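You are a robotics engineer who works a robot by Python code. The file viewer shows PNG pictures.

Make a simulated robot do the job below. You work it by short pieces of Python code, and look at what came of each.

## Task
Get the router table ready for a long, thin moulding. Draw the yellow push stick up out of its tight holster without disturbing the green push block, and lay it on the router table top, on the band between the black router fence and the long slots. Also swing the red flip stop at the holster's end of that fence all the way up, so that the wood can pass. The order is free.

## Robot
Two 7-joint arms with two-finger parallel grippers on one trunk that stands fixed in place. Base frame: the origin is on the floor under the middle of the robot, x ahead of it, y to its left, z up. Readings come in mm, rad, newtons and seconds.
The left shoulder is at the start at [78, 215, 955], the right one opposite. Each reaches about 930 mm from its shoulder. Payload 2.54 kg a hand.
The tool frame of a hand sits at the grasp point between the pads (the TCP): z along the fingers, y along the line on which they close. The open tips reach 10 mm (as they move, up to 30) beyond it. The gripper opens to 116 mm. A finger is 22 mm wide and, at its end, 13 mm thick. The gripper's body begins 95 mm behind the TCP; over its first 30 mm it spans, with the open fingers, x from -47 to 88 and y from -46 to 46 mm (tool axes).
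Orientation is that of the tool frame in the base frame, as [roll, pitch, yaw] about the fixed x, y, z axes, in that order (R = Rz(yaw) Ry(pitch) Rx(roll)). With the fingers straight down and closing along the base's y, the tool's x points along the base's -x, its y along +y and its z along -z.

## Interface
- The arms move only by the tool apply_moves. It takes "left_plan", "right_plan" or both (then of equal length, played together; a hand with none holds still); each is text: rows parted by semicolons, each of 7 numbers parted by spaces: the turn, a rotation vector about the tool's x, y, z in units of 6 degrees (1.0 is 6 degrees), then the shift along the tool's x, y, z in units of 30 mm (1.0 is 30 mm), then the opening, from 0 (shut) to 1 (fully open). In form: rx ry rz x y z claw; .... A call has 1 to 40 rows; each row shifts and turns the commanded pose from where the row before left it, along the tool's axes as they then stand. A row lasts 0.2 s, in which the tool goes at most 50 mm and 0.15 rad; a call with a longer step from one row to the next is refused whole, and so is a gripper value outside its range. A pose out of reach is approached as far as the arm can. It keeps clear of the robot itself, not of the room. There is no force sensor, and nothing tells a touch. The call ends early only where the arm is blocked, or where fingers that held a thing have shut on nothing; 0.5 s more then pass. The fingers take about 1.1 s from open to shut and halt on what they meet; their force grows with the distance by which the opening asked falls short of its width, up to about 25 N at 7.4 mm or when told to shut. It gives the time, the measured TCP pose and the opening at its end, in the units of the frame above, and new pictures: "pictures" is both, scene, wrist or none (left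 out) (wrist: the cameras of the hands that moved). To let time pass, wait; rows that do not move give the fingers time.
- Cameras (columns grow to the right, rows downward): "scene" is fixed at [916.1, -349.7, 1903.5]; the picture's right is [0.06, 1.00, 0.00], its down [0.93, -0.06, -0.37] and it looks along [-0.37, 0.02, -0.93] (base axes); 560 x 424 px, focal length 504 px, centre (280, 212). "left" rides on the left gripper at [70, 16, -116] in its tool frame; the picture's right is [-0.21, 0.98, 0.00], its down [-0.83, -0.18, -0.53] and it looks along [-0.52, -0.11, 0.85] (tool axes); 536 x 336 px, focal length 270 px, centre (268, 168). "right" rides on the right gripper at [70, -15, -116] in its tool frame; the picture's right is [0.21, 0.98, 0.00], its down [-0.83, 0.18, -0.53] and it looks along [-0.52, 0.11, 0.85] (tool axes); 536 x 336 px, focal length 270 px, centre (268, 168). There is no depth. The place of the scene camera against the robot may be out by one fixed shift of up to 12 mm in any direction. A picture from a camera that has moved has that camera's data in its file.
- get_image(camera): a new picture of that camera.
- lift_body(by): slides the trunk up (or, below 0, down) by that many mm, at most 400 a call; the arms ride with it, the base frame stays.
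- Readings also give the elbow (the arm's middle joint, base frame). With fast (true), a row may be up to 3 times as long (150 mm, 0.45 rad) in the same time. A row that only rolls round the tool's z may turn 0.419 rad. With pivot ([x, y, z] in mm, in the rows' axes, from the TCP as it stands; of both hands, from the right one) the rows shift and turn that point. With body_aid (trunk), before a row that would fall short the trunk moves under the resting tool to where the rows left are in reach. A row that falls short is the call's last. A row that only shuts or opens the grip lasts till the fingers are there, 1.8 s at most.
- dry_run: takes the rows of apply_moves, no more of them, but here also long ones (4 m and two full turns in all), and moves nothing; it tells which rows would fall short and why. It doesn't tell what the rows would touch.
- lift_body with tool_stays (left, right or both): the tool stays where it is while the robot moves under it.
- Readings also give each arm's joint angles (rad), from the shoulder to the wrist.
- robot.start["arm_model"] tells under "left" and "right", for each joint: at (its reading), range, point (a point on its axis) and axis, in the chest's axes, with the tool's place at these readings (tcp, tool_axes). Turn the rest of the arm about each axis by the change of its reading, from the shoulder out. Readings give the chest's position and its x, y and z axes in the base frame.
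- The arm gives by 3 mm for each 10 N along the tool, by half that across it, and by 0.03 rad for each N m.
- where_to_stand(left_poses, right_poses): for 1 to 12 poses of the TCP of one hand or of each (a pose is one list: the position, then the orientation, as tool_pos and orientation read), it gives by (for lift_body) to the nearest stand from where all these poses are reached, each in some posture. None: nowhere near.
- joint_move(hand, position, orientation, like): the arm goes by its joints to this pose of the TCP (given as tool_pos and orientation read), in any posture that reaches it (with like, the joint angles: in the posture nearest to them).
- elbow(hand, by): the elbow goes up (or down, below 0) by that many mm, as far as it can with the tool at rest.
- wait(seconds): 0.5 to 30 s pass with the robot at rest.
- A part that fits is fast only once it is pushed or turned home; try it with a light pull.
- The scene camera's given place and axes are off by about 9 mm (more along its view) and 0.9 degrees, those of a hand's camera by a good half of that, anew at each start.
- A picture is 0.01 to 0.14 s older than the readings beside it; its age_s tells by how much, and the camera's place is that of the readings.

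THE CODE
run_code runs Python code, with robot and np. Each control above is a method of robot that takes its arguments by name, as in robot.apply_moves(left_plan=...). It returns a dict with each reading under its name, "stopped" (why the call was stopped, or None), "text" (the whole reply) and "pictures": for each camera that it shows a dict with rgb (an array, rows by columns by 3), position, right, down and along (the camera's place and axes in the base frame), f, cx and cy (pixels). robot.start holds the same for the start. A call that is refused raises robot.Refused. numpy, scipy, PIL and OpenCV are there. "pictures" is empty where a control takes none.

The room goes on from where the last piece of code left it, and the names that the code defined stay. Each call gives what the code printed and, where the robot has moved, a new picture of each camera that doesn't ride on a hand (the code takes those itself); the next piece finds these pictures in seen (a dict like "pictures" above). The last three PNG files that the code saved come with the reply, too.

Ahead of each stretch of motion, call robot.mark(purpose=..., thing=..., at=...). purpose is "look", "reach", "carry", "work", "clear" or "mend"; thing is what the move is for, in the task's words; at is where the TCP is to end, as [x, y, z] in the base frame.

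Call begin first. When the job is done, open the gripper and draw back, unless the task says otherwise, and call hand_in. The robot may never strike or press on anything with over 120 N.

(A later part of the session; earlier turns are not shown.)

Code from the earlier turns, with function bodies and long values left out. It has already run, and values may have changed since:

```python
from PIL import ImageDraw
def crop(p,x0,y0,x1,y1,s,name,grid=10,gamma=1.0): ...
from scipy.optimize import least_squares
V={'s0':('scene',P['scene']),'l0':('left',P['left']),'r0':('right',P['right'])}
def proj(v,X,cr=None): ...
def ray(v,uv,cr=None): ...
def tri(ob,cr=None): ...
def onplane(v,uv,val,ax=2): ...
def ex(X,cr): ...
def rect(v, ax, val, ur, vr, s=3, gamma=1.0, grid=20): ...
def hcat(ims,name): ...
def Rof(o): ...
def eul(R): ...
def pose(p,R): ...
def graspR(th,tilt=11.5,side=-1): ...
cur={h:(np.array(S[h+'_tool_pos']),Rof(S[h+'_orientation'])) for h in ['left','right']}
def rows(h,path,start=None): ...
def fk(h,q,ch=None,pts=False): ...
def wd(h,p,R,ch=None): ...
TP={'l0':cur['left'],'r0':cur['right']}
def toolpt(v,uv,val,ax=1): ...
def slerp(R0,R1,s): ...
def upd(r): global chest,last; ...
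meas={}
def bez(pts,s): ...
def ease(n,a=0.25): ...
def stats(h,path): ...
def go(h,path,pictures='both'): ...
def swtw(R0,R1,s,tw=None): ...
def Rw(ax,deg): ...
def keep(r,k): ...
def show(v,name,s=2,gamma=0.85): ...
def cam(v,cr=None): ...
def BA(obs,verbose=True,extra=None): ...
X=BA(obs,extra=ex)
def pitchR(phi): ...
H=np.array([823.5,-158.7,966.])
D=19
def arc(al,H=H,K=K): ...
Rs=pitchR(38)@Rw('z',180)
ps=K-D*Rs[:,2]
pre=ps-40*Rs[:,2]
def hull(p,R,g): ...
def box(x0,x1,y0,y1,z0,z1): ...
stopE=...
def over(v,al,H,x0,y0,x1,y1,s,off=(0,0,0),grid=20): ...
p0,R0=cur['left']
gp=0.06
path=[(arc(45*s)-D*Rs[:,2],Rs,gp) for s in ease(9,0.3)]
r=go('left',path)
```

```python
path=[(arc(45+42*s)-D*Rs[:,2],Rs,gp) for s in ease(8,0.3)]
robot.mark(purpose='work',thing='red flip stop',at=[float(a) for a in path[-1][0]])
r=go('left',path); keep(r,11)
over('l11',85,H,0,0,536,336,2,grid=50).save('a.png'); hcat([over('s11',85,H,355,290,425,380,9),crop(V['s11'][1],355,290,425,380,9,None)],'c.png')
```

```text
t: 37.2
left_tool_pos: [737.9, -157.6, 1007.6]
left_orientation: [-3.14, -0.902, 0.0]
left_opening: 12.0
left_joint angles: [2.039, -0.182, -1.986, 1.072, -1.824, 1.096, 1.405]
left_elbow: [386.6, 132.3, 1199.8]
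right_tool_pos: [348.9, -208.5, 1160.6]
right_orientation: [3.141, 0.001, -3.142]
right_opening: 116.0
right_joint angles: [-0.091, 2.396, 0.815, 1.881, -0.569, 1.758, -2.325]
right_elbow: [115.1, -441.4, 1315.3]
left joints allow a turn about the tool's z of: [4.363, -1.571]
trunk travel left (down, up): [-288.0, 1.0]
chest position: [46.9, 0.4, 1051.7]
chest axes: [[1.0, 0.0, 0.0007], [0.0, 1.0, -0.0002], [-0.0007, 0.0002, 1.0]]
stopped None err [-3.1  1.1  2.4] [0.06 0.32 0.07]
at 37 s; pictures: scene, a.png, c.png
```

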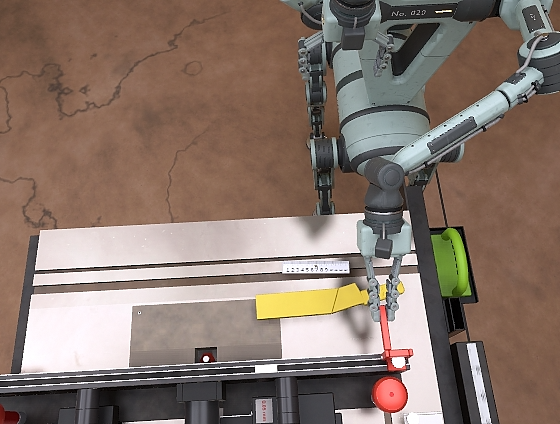

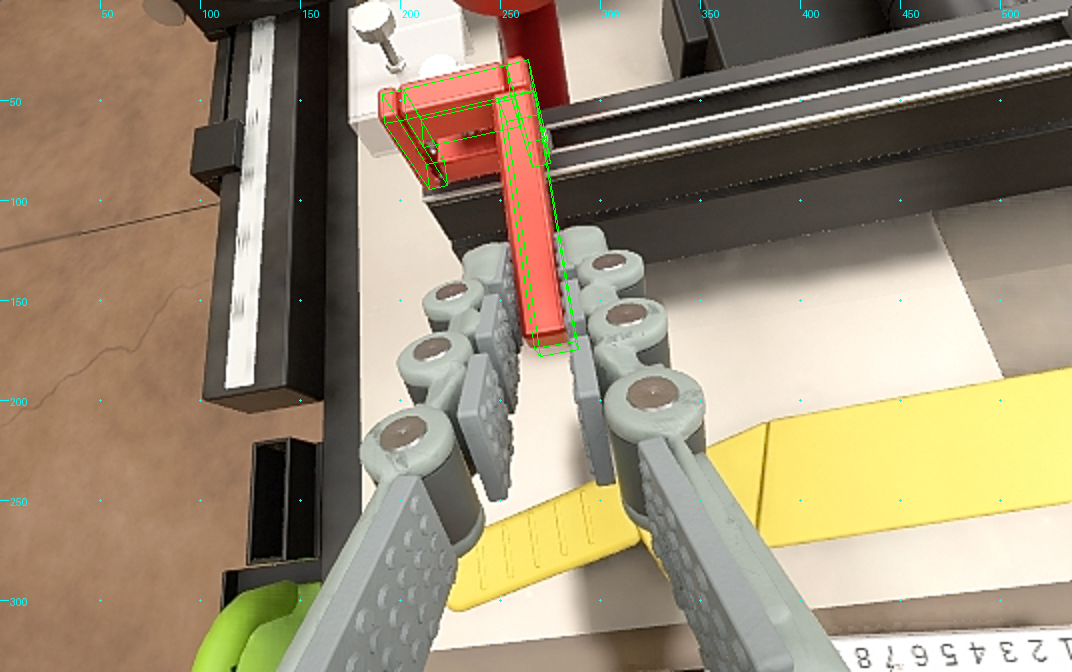

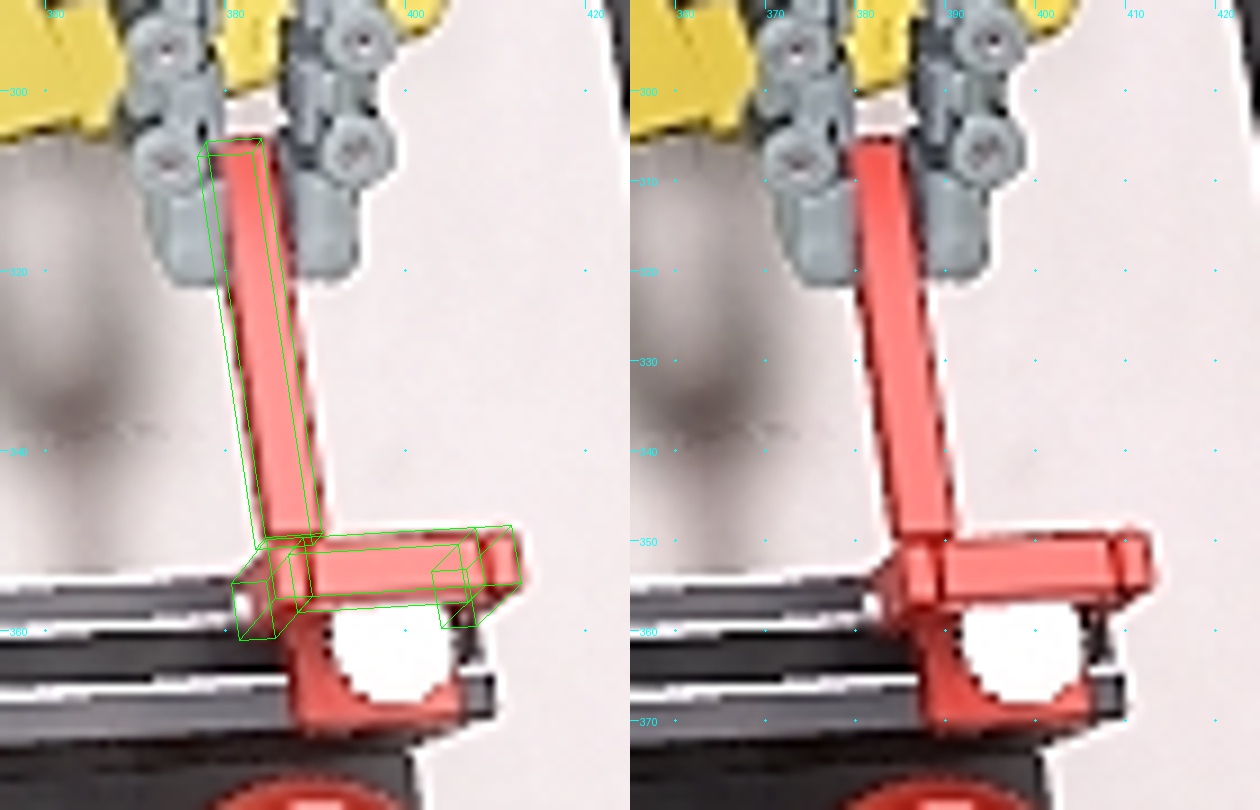

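```python
crop(V['l9'][1],90,20,300,180,6,'a.png',gamma=0.9)
crop(V['l10'][1],130,0,310,185,6,'b.png',gamma=0.9)
crop(V['l11'][1],170,20,310,185,7,'c.png',gamma=0.9)
```

```text
at 37 s; pictures: a.png, b.png, c.png
```

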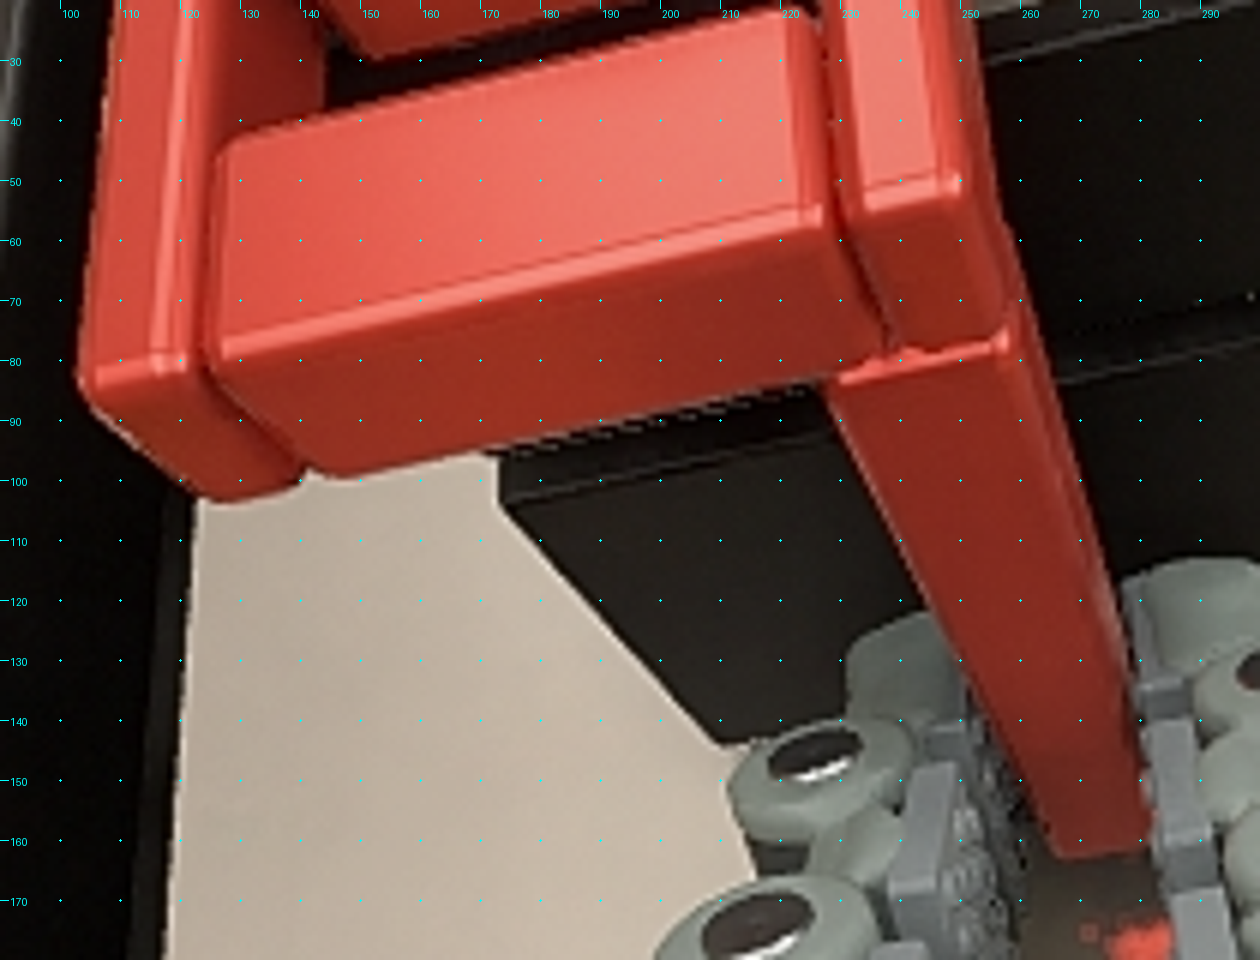

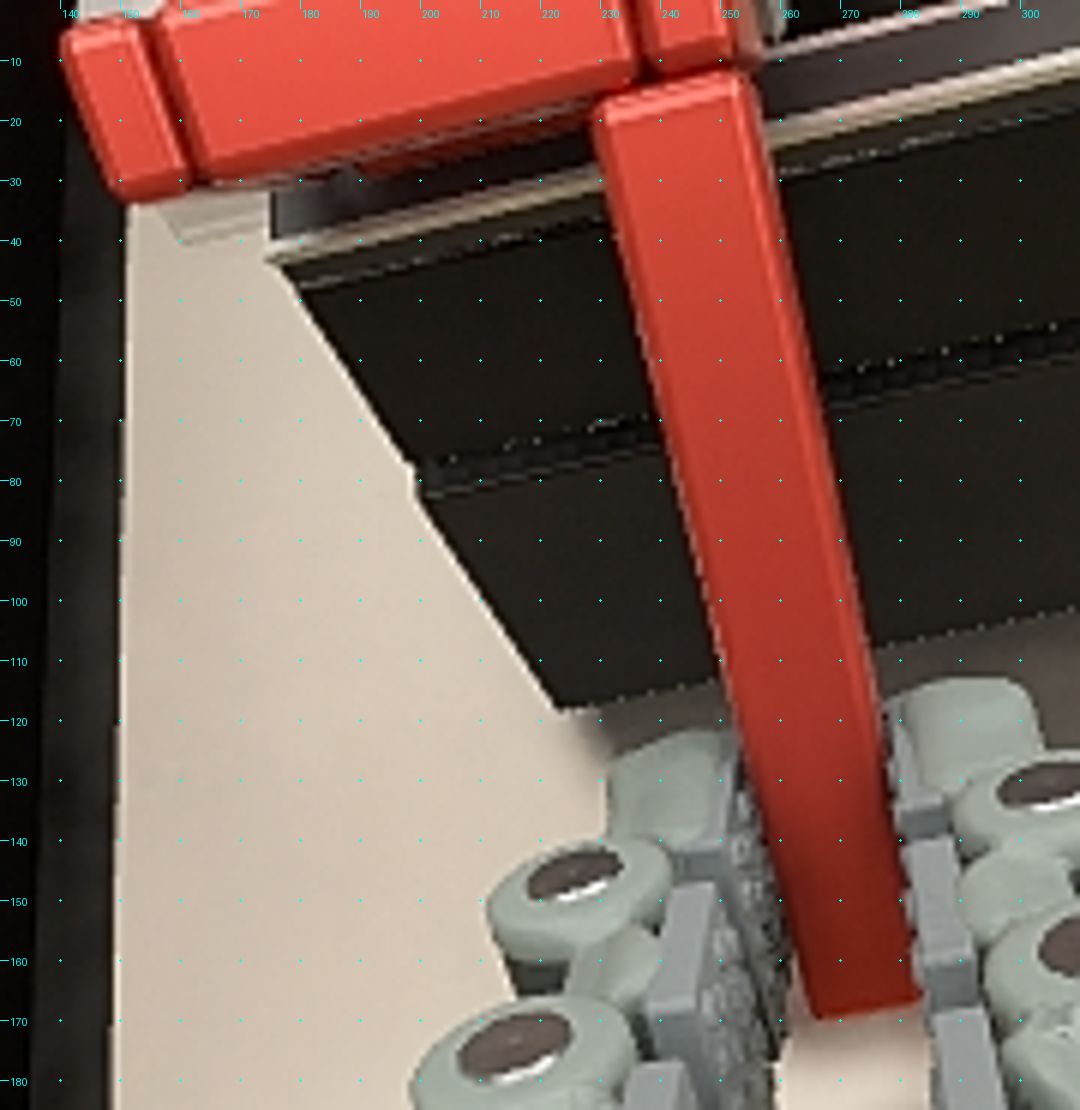

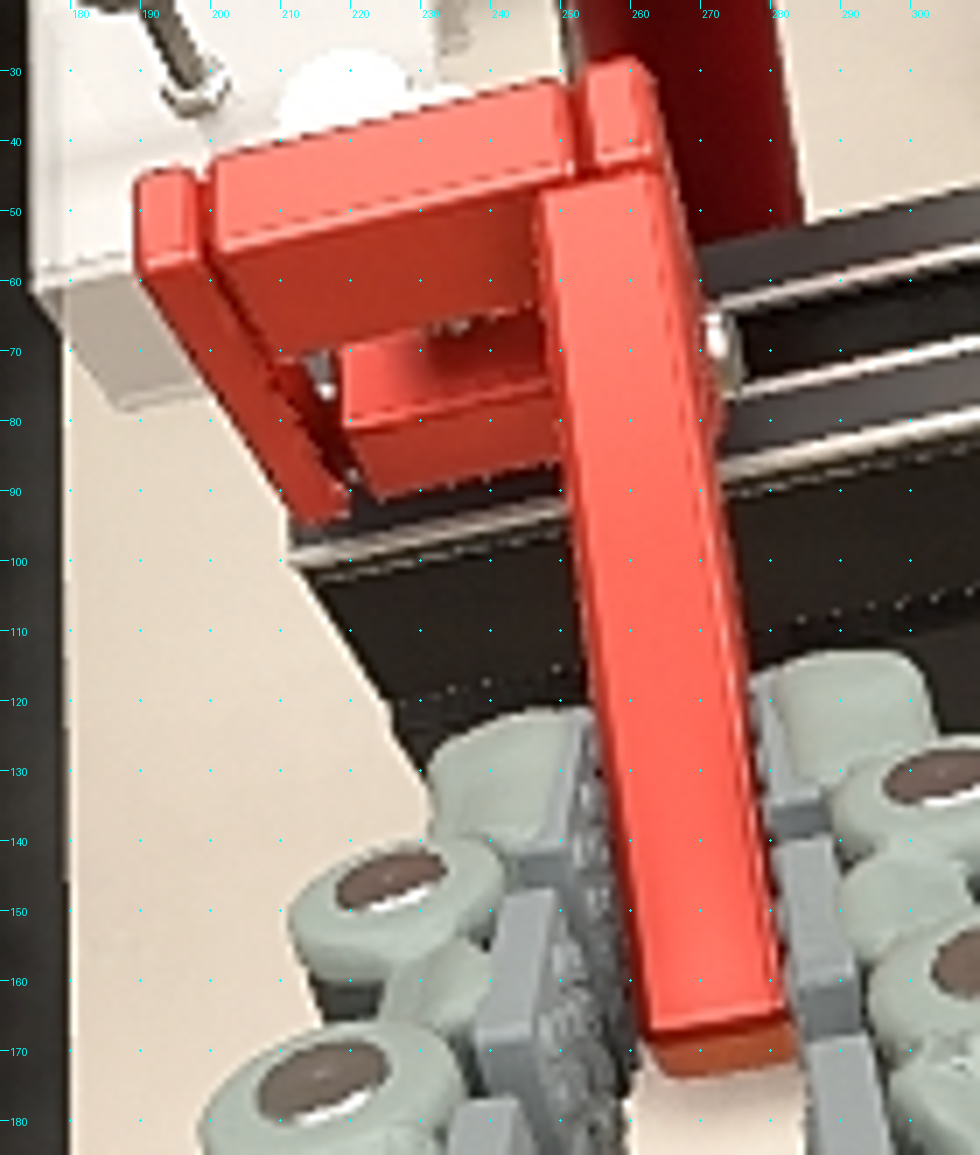

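```python
M={'tip':[788.6,-158.2,882.4],'armtop':[788.4,-158.2,960],'Ltop':[788.7,-120.3,971.2],'Lbot':[788.7,-120.3,960.8],'Rtop':[788.7,-160.4,971.2],'Lrear':[828.7,-120.3,960.8]}
SO={'l9':{'tip':(274.5,162.2),'armtop':(243.5,80),'Ltop':(113,82),'Lbot':(131.5,102.8),'Rtop':(241.5,52)},
'l10':{'tip':(274.7,168.3),'armtop':(242,15),'Ltop':(147,5.5),'Lbot':(155.5,32.3)},
'l11':{'tip':(271.7,165.8),'armtop':(255.5,46),'Ltop':(193.5,44.5),'Lbot':(194.3,58),'Rtop':(257.7,28.8),'Lrear':(215.3,94.2)}}
fixed={'l9':(210,144.5),'l10':(222.7,118.8)}
for v in fixed: print(proj(v,X['fenceend'])-fixed[v])
def fitstop(SO,a0):
    vs=list(SO); ns=list(M)
    def f(x):
        Hh=np.array([x[0],0,x[1]]); dM=x[2:2+3*len(ns)].reshape(-1,3); y=x[2+3*len(ns):].reshape(-1,4); r=list(dM.ravel()/0.6)+list(y[:,1:].ravel()/0.8)+[y[0,0]/0.3]
        for v,yy in zip(vs,y):
            for n,uv in SO[v].items(): r+=list((proj(v,Rw('y',yy[0])@(M[n]+dM[ns.index(n)]-Hh)+Hh+yy[1:])-uv)/0.7)
            if v in fixed: r+=list((proj(v,X['fenceend']+yy[1:])-fixed[v])/0.7)
        return np.array(r)
    s=least_squares(f,np.r_[823,966,np.zeros(3*len(ns)),np.array([[a,0,0,0] for a in a0]).ravel()])
    print('H',s.x[:2],'cost',s.cost); y=s.x[2+3*len(ns):].reshape(-1,4); print(dict(zip(vs,y))); return s.x[:2],y
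Hh,y=fitstop(SO,[0,43,88])
print('pin',tri({'l11':(273,70.5),'s0':(381,356.7),'r0':(240.7,313)}))
for v in ['l9','l10','l11']:
    p,R=TP[v]; k=p+D*R[:,2]; d=k[[0,2]]-Hh; print(v,k,np.linalg.norm(d),np.degrees(np.arctan2(-d[0],-d[1])))
```

```text
[ 2.2  -1.68]
[ 2.74 -0.35]
H [823.74 966.69] cost 12.762254332138296
{'l9': array([ 0.17, -0.77,  1.29,  0.49]), 'l10': array([41.83,  0.1 ,  1.34,  0.43]), 'l11': array([88.35, -0.27,  1.08,  0.  ])}
pin [ 822.27 -164.73  970.17]
l9 [ 793.04 -158.11  900.16] 73.26868826339602 24.772934904692075
l10 [ 751.89 -158.91  938.37] 77.23437200198818 68.48967781735183
l11 [ 752.81 -157.57  995.82] 76.6844191516532 112.32477533128544
at 37 s; pictures: none, as the robot has not moved
```

```python
H=np.array([823.7,-158.7,966.7]); p,R=TP['l11']; piv=np.array([4,0,25.]); K2=p+R@piv; K2[1]=-158.7; a0=88.35
def tcp(al): return H+Rw('y',al-a0)@(K2-H)-Rs@piv
def angle_from_hand():
    p,R=meas['left']; d=(p+R@piv-H); e=K2-H
    return a0+np.degrees(np.arctan2(d[0],d[2])-np.arctan2(e[0],e[2])), np.hypot(d[0],d[2]), np.hypot(e[0],e[2])
path=[(tcp(a),Rs,gp) for a in (89.5,92.5,96.5,100,102)]
robot.mark(purpose='work',thing='red flip stop',at=[float(a) for a in path[-1][0]])
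r=go('left',path); keep(r,12); print(angle_from_hand())
def look(k,al):
    hcat([over(f'l{k}',al,H,160,20,330,200,4,off=(0,1.2,0)),crop(V[f'l{k}'][1],160,20,330,200,4,None)],'a.png'); hcat([over(f's{k}',al,H,360,295,430,385,9,off=(0,1.2,0)),crop(V[f's{k}'][1],360,295,430,385,9,None)],'c.png')
look(12,102)
```

```text
t: 38.6
left_tool_pos: [747.4, -157.7, 1020.7]
left_orientation: [-3.14, -0.901, -0.002]
left_opening: 12.0
left_joint angles: [2.042, -0.188, -1.969, 1.019, -1.803, 1.1, 1.349]
left_elbow: [384.5, 130.2, 1200.5]
right_tool_pos: [350.7, -208.1, 1161.6]
right_orientation: [3.141, 0.0, -3.142]
right_opening: 116.0
right_joint angles: [-0.091, 2.396, 0.815, 1.881, -0.569, 1.758, -2.325]
right_elbow: [115.1, -441.4, 1315.3]
left joints allow a turn about the tool's z of: [4.363, -1.745]
trunk travel left (down, up): [-288.0, 1.0]
chest position: [48.4, 0.2, 1051.6]
chest axes: [[1.0, 0.0, -0.0005], [0.0, 1.0, 0.0001], [0.0005, -0.0001, 1.0]]
stopped None err [ 1.03  1.   -1.  ] [ 0.06  0.38 -0.04]
(np.float64(101.72791841625826), np.float64(68.34771748970408), np.float64(69.80532270198884))
at 39 s; pictures: scene, a.png, c.png
```

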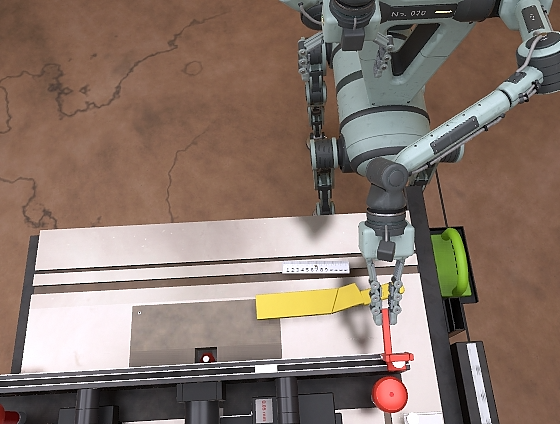

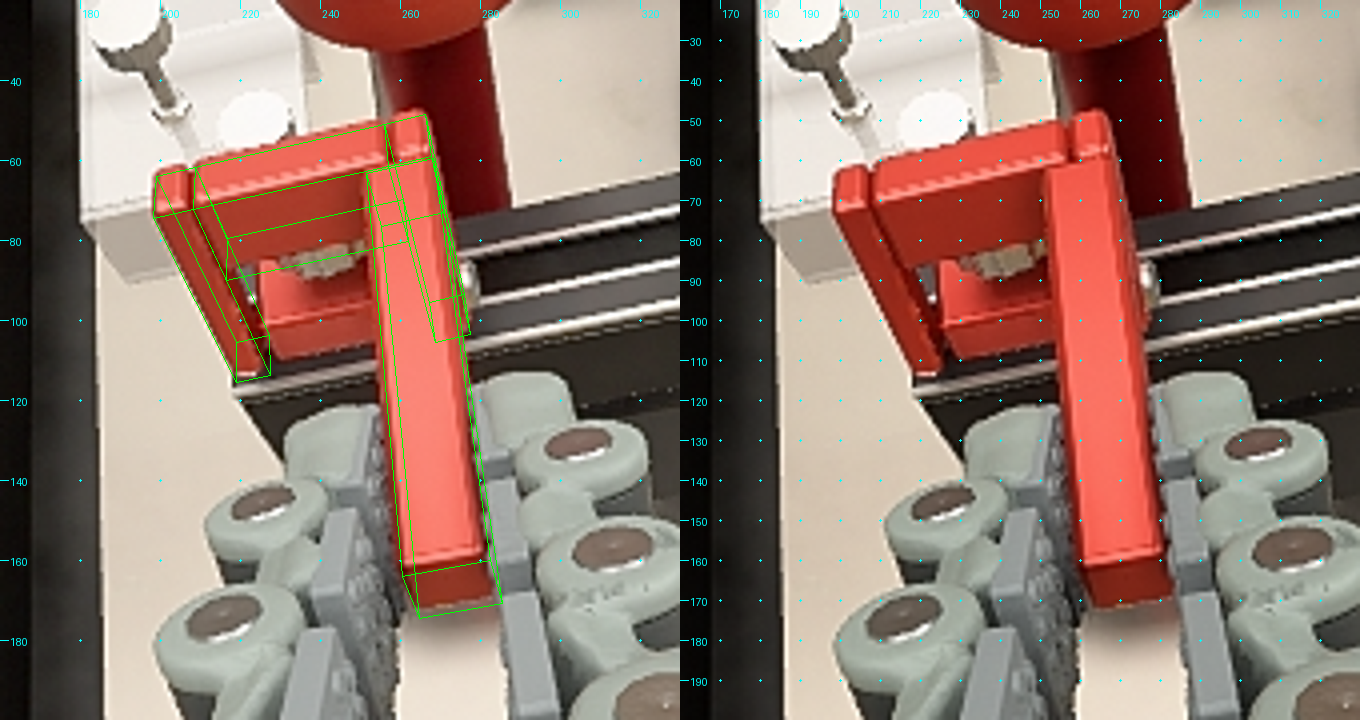

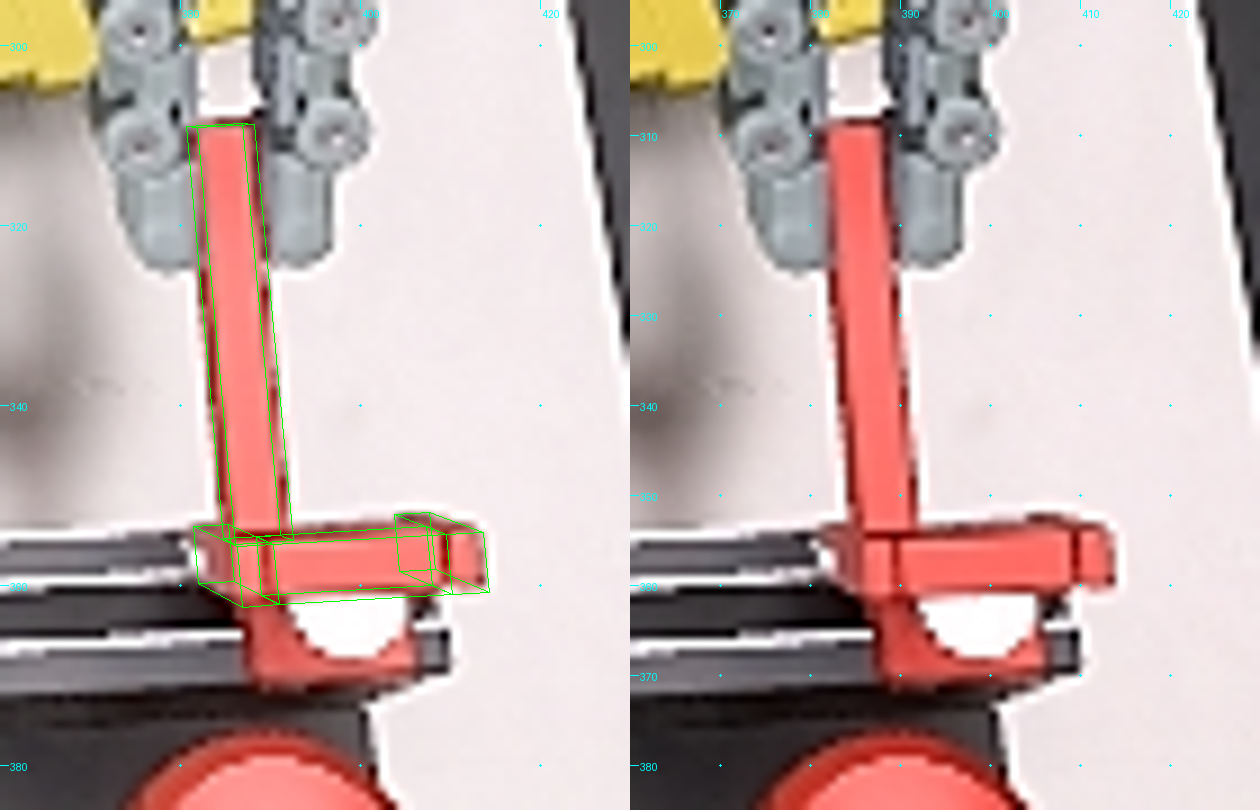

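```python
path=[(tcp(a),Rs,gp) for a in (104,108,112,115.5,117)]
robot.mark(purpose='work',thing='red flip stop',at=[float(a) for a in path[-1][0]])
r=go('left',path); keep(r,13); print(angle_from_hand()); look(13,117)
```

```text
t: 39.9
left_tool_pos: [758.8, -158.3, 1033.7]
left_orientation: [-3.14, -0.901, 0.0]
left_opening: 12.0
left_joint angles: [2.03, -0.209, -1.953, 0.932, -1.78, 1.1, 1.278]
left_elbow: [381.9, 125.2, 1195.4]
right_tool_pos: [350.5, -208.0, 1161.7]
right_orientation: [3.141, 0.0, -3.142]
right_opening: 116.0
right_joint angles: [-0.091, 2.396, 0.815, 1.881, -0.569, 1.758, -2.325]
right_elbow: [115.1, -441.4, 1315.3]
left joints allow a turn about the tool's z of: [4.189, -1.745]
trunk travel left (down, up): [-288.0, 1.0]
chest position: [48.2, 0.3, 1051.7]
chest axes: [[1.0, 0.0, -0.0003], [0.0, 1.0, 0.0], [0.0003, 0.0, 1.0]]
stopped None err [-0.51  0.4  -0.83] [0.06 0.38 0.07]
(np.float64(116.12350767606384), np.float64(69.39882968584952), np.float64(69.80532270198884))
at 40 s; pictures: scene, a.png, c.png
```

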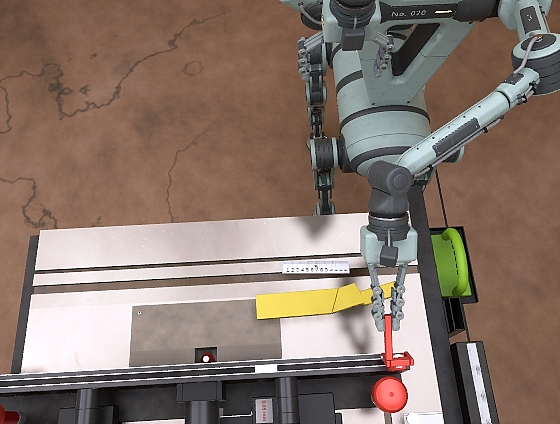

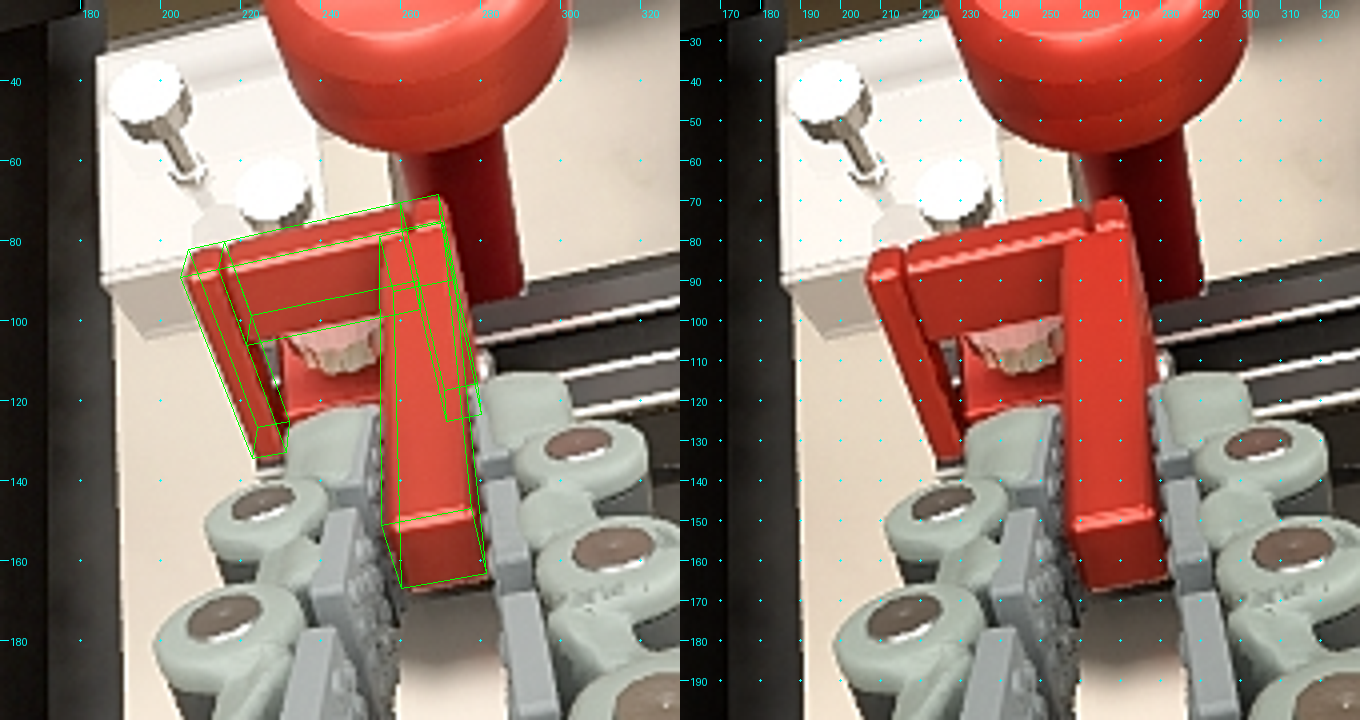

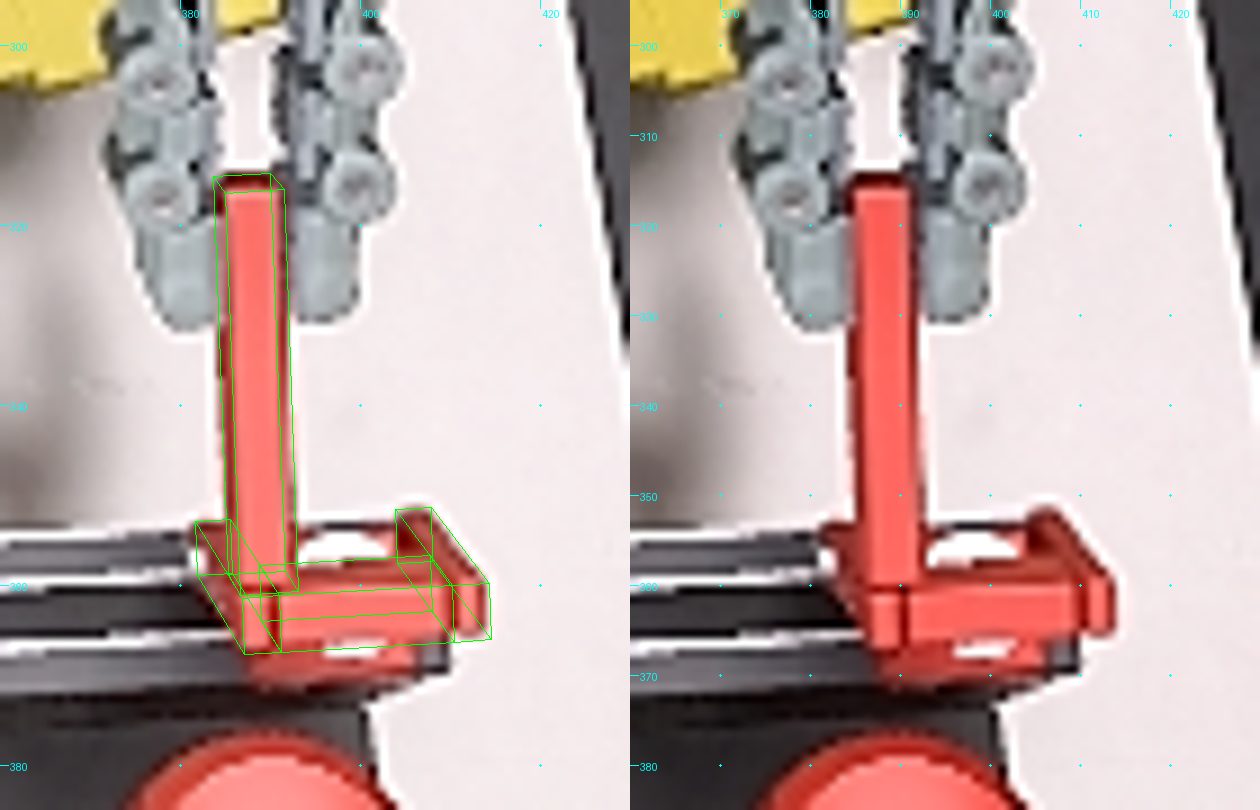

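```python
path=[(tcp(a),Rs,gp) for a in (119,123,127.5,131,133)]
robot.mark(purpose='work',thing='red flip stop',at=[float(a) for a in path[-1][0]])
r=go('left',path); keep(r,14); print(angle_from_hand()); look(14,133)
print([(a,round(wd('left',tcp(a),Rs))) for a in (133,150,165,180)])
```

```text
t: 41.4
left_tool_pos: [770.1, -157.8, 1042.5]
left_orientation: [-3.137, -0.889, 0.001]
left_opening: 12.0
left_joint angles: [2.009, -0.239, -1.937, 0.829, -1.752, 1.105, 1.194]
left_elbow: [385.9, 115.1, 1189.5]
right_tool_pos: [350.1, -207.3, 1162.2]
right_orientation: [3.141, 0.001, -3.142]
right_opening: 116.0
right_joint angles: [-0.091, 2.396, 0.815, 1.881, -0.569, 1.758, -2.325]
right_elbow: [115.1, -441.4, 1315.3]
left joints allow a turn about the tool's z of: [4.189, -1.745]
trunk travel left (down, up): [-288.0, 1.0]
chest position: [47.0, 1.0, 1051.5]
chest axes: [[1.0, 0.0, 0.0011], [0.0, 1.0, -0.0005], [-0.0011, 0.0005, 1.0]]
stopped None err [-6.17  0.9  -1.51] [0.16 1.06 0.26]
(np.float64(127.587327386326), np.float64(70.64680783094408), np.float64(69.80532270198884))
[(133, 651), (150, 668), (165, 682), (180, 695)]
at 41 s; pictures: scene, a.png, c.png
```

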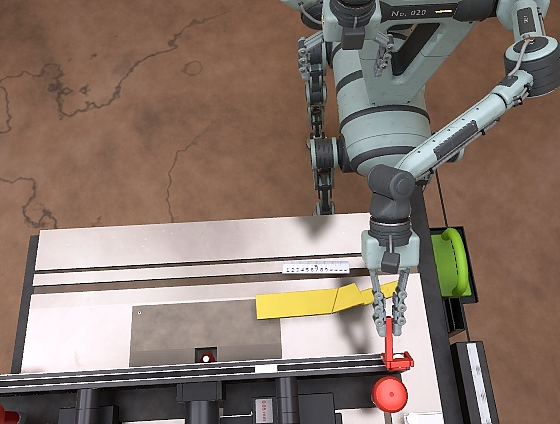

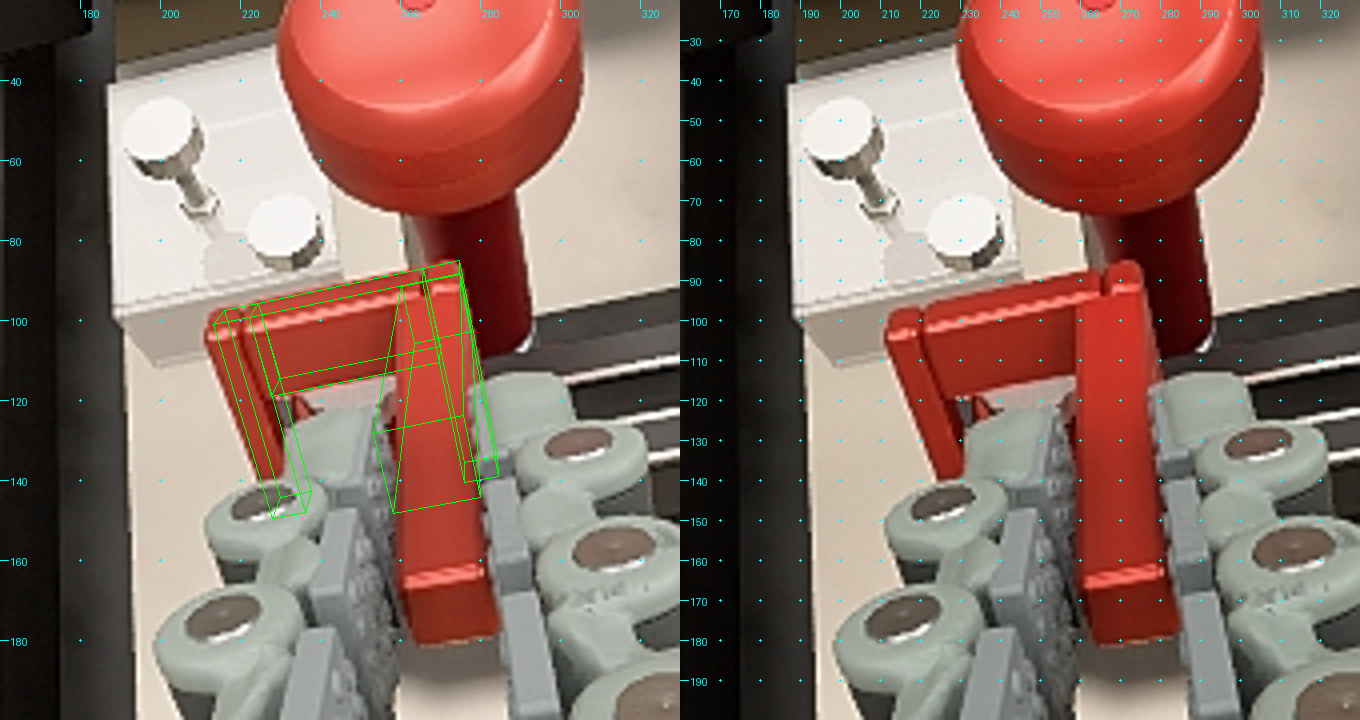

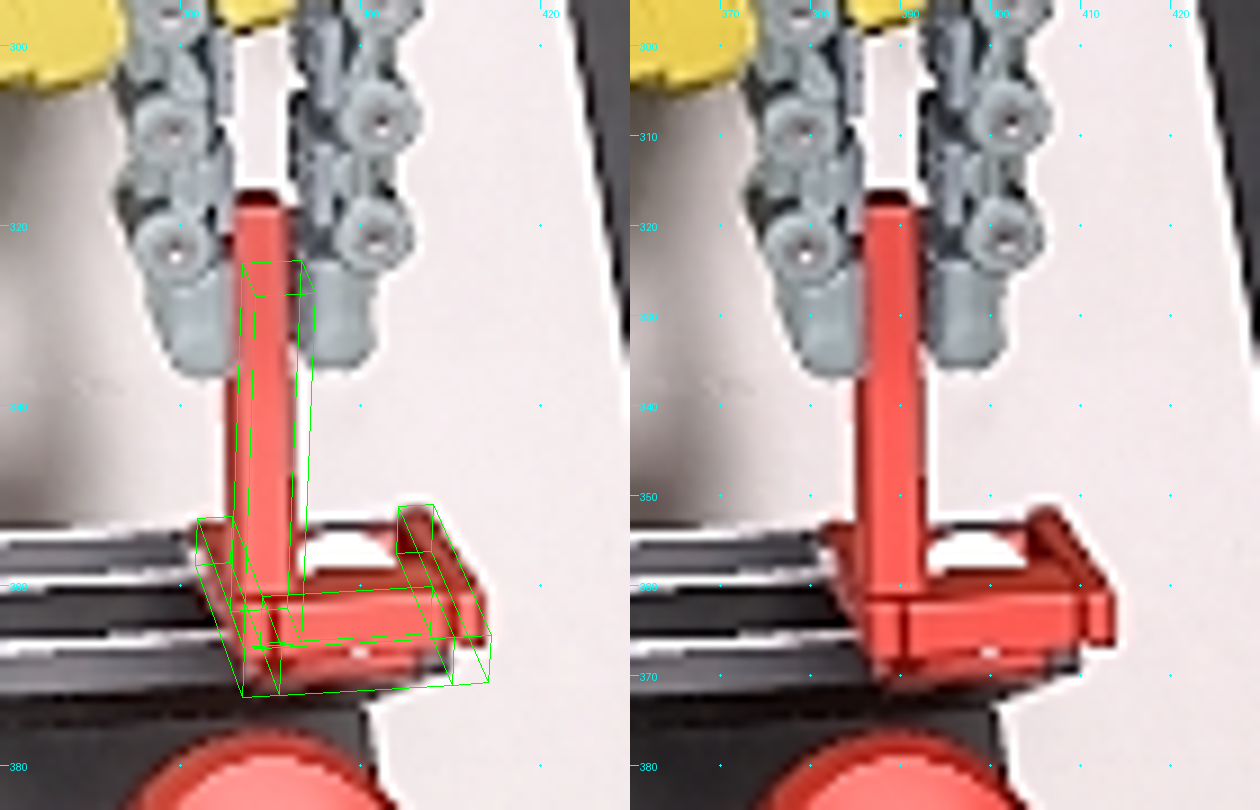

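```python
p0,R0=cur['left']; pe=np.array([640,-110,1120.])
robot.mark(purpose='clear',thing='red flip stop',at=[float(a) for a in pe])
r=go('left',[(p0,R0,0.3)]); keep(r,15); look(15,120)
hcat([over(f's{k}',120,H,370,305,425,375,9,off=(0,1.2,0)) for k in (13,14,15)],'b.png')
```

```text
t: 42.2
left_tool_pos: [776.8, -157.1, 1044.2]
left_orientation: [-3.139, -0.907, -0.001]
left_opening: 34.9
left_joint angles: [2.009, -0.244, -1.943, 0.817, -1.763, 1.093, 1.196]
left_elbow: [385.2, 111.6, 1186.8]
right_tool_pos: [350.6, -207.7, 1160.4]
right_orientation: [3.141, 0.0, -3.142]
right_opening: 116.0
right_joint angles: [-0.091, 2.395, 0.815, 1.881, -0.569, 1.756, -2.325]
right_elbow: [115.1, -441.4, 1315.3]
left joints allow a turn about the tool's z of: [4.189, -1.745]
trunk travel left (down, up): [-288.0, 1.0]
chest position: [47.9, -0.2, 1051.6]
chest axes: [[1.0, 0.0, 0.0001], [0.0, 1.0, -0.0001], [-0.0001, 0.0001, 1.0]]
stopped None err [0.53 1.6  0.19] [0.09 0.03 0.06]
at 42 s; pictures: scene, a.png, c.png, b.png
```

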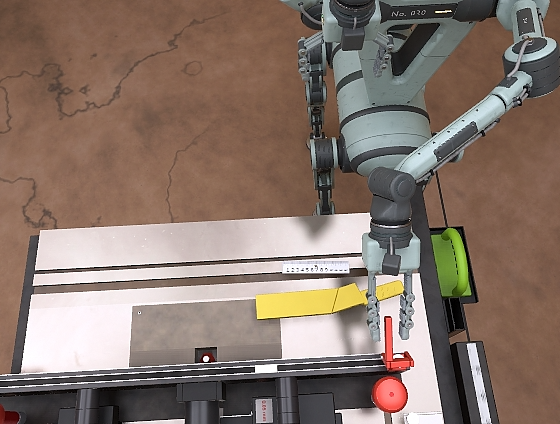

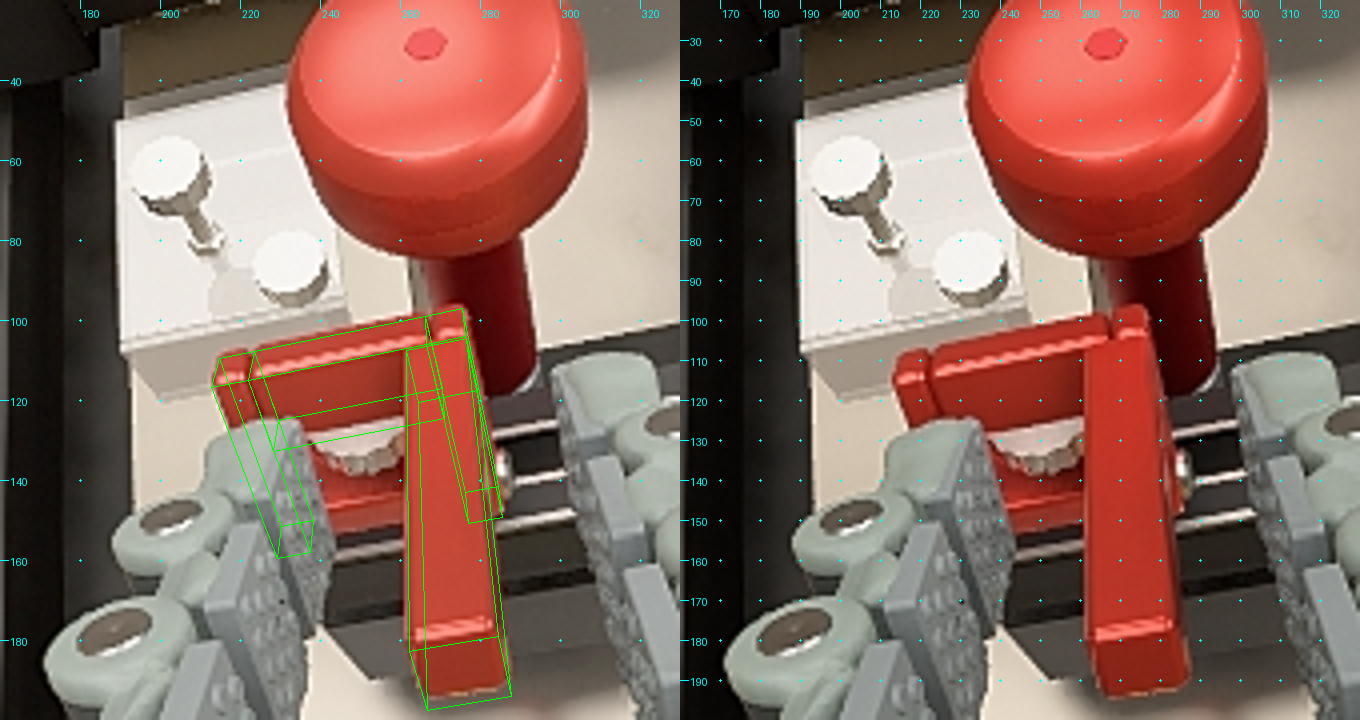

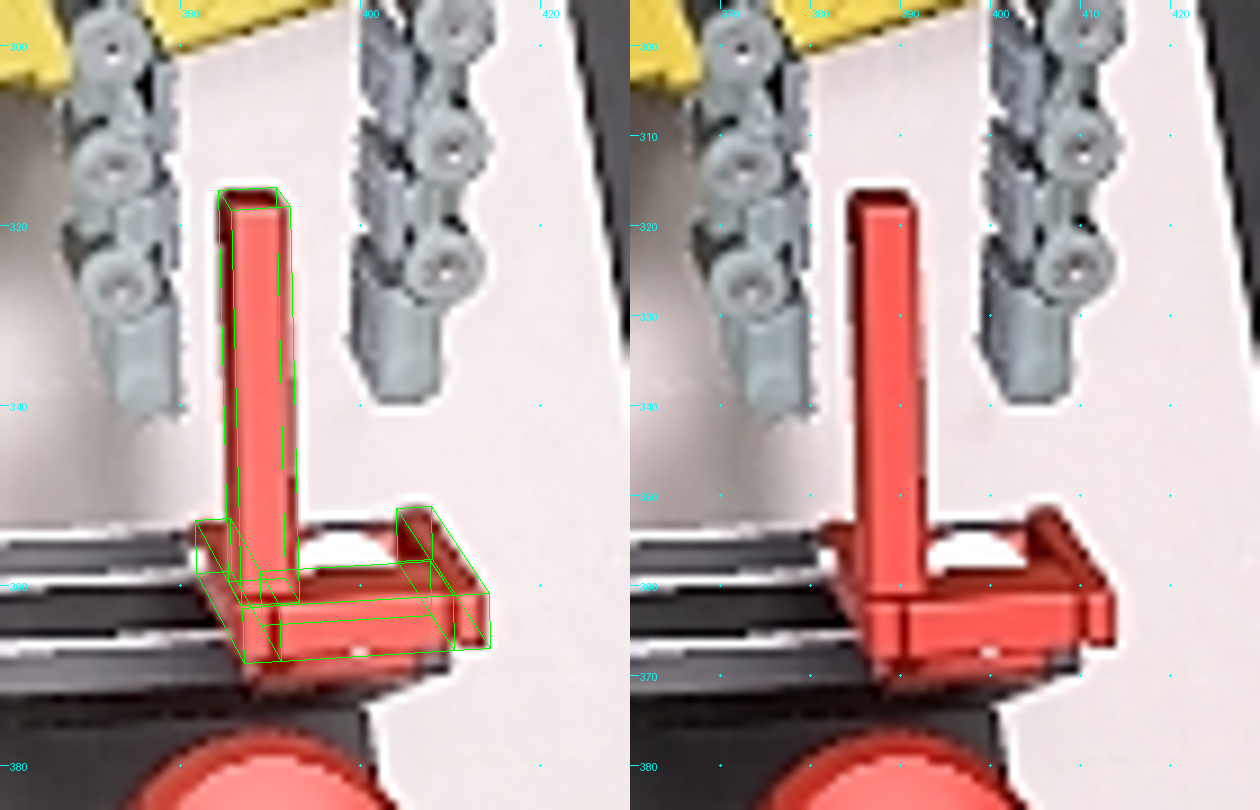

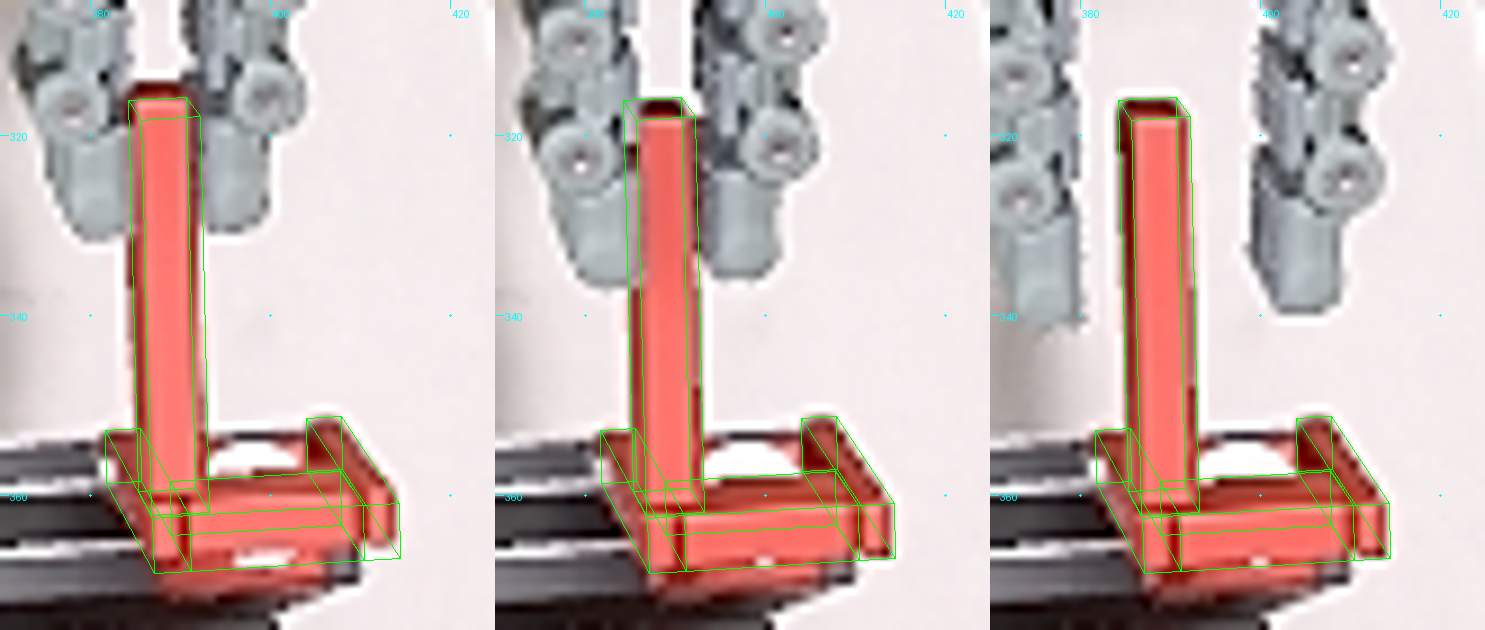

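```python
p0,R0=cur['left']; pe=np.array([685,-120,1120.]); Re=Rw('z',-12)@Rs
path=[(bez([p0,p0-85*Rs[:,2],pe],s),slerp(R0,Re,s*s),min(1,0.3+0.7*s/0.7)) for s in ease(9,0.3)]
stats('left',path); t=robot.dry_run(left_plan=rows('left',path))['text']; print(t)
if t.startswith('every'):
    robot.mark(purpose='clear',thing='red flip stop',at=[float(a) for a in pe])
    r=go('left',path); keep(r,16)
    r=robot.wait(seconds=2); upd(r); keep(r,17)
    show('l17','a.png')
    hcat([over(f's{k}',120,H,370,305,425,375,9,off=(0,1.2,0)) for k in (15,16,17)],'b.png')
    hcat([crop(V[v][1],240,200,500,424,3,None,grid=50) for v in ('s0','s17')],'c.png')
```

```text
rows 9 max step 22.1 max turn 0.05 max wrist 646.9
every row is in reach
t: 44.5
left_tool_pos: [684.3, -119.8, 1121.3]
left_orientation: [3.14, -0.909, -0.203]
left_opening: 116.0
left_joint angles: [2.236, 0.086, -1.847, 1.365, -1.709, 1.082, 1.199]
left_elbow: [357.1, 226.2, 1264.4]
right_tool_pos: [350.7, -207.8, 1160.4]
right_orientation: [3.141, 0.0, -3.142]
right_opening: 116.0
right_joint angles: [-0.091, 2.395, 0.815, 1.881, -0.569, 1.756, -2.325]
right_elbow: [115.1, -441.4, 1315.3]
left joints allow a turn about the tool's z of: [4.189, -1.745]
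trunk travel left (down, up): [-288.0, 1.0]
chest position: [47.9, -0.3, 1051.9]
chest axes: [[1.0, 0.0, 0.0], [0.0, 1.0, 0.0001], [0.0, -0.0001, 1.0]]
stopped None err [-0.7  0.2  1.3] [-0.07 -0.07  0.3 ]
at 46 s; pictures: scene, a.png, b.png, c.png
```

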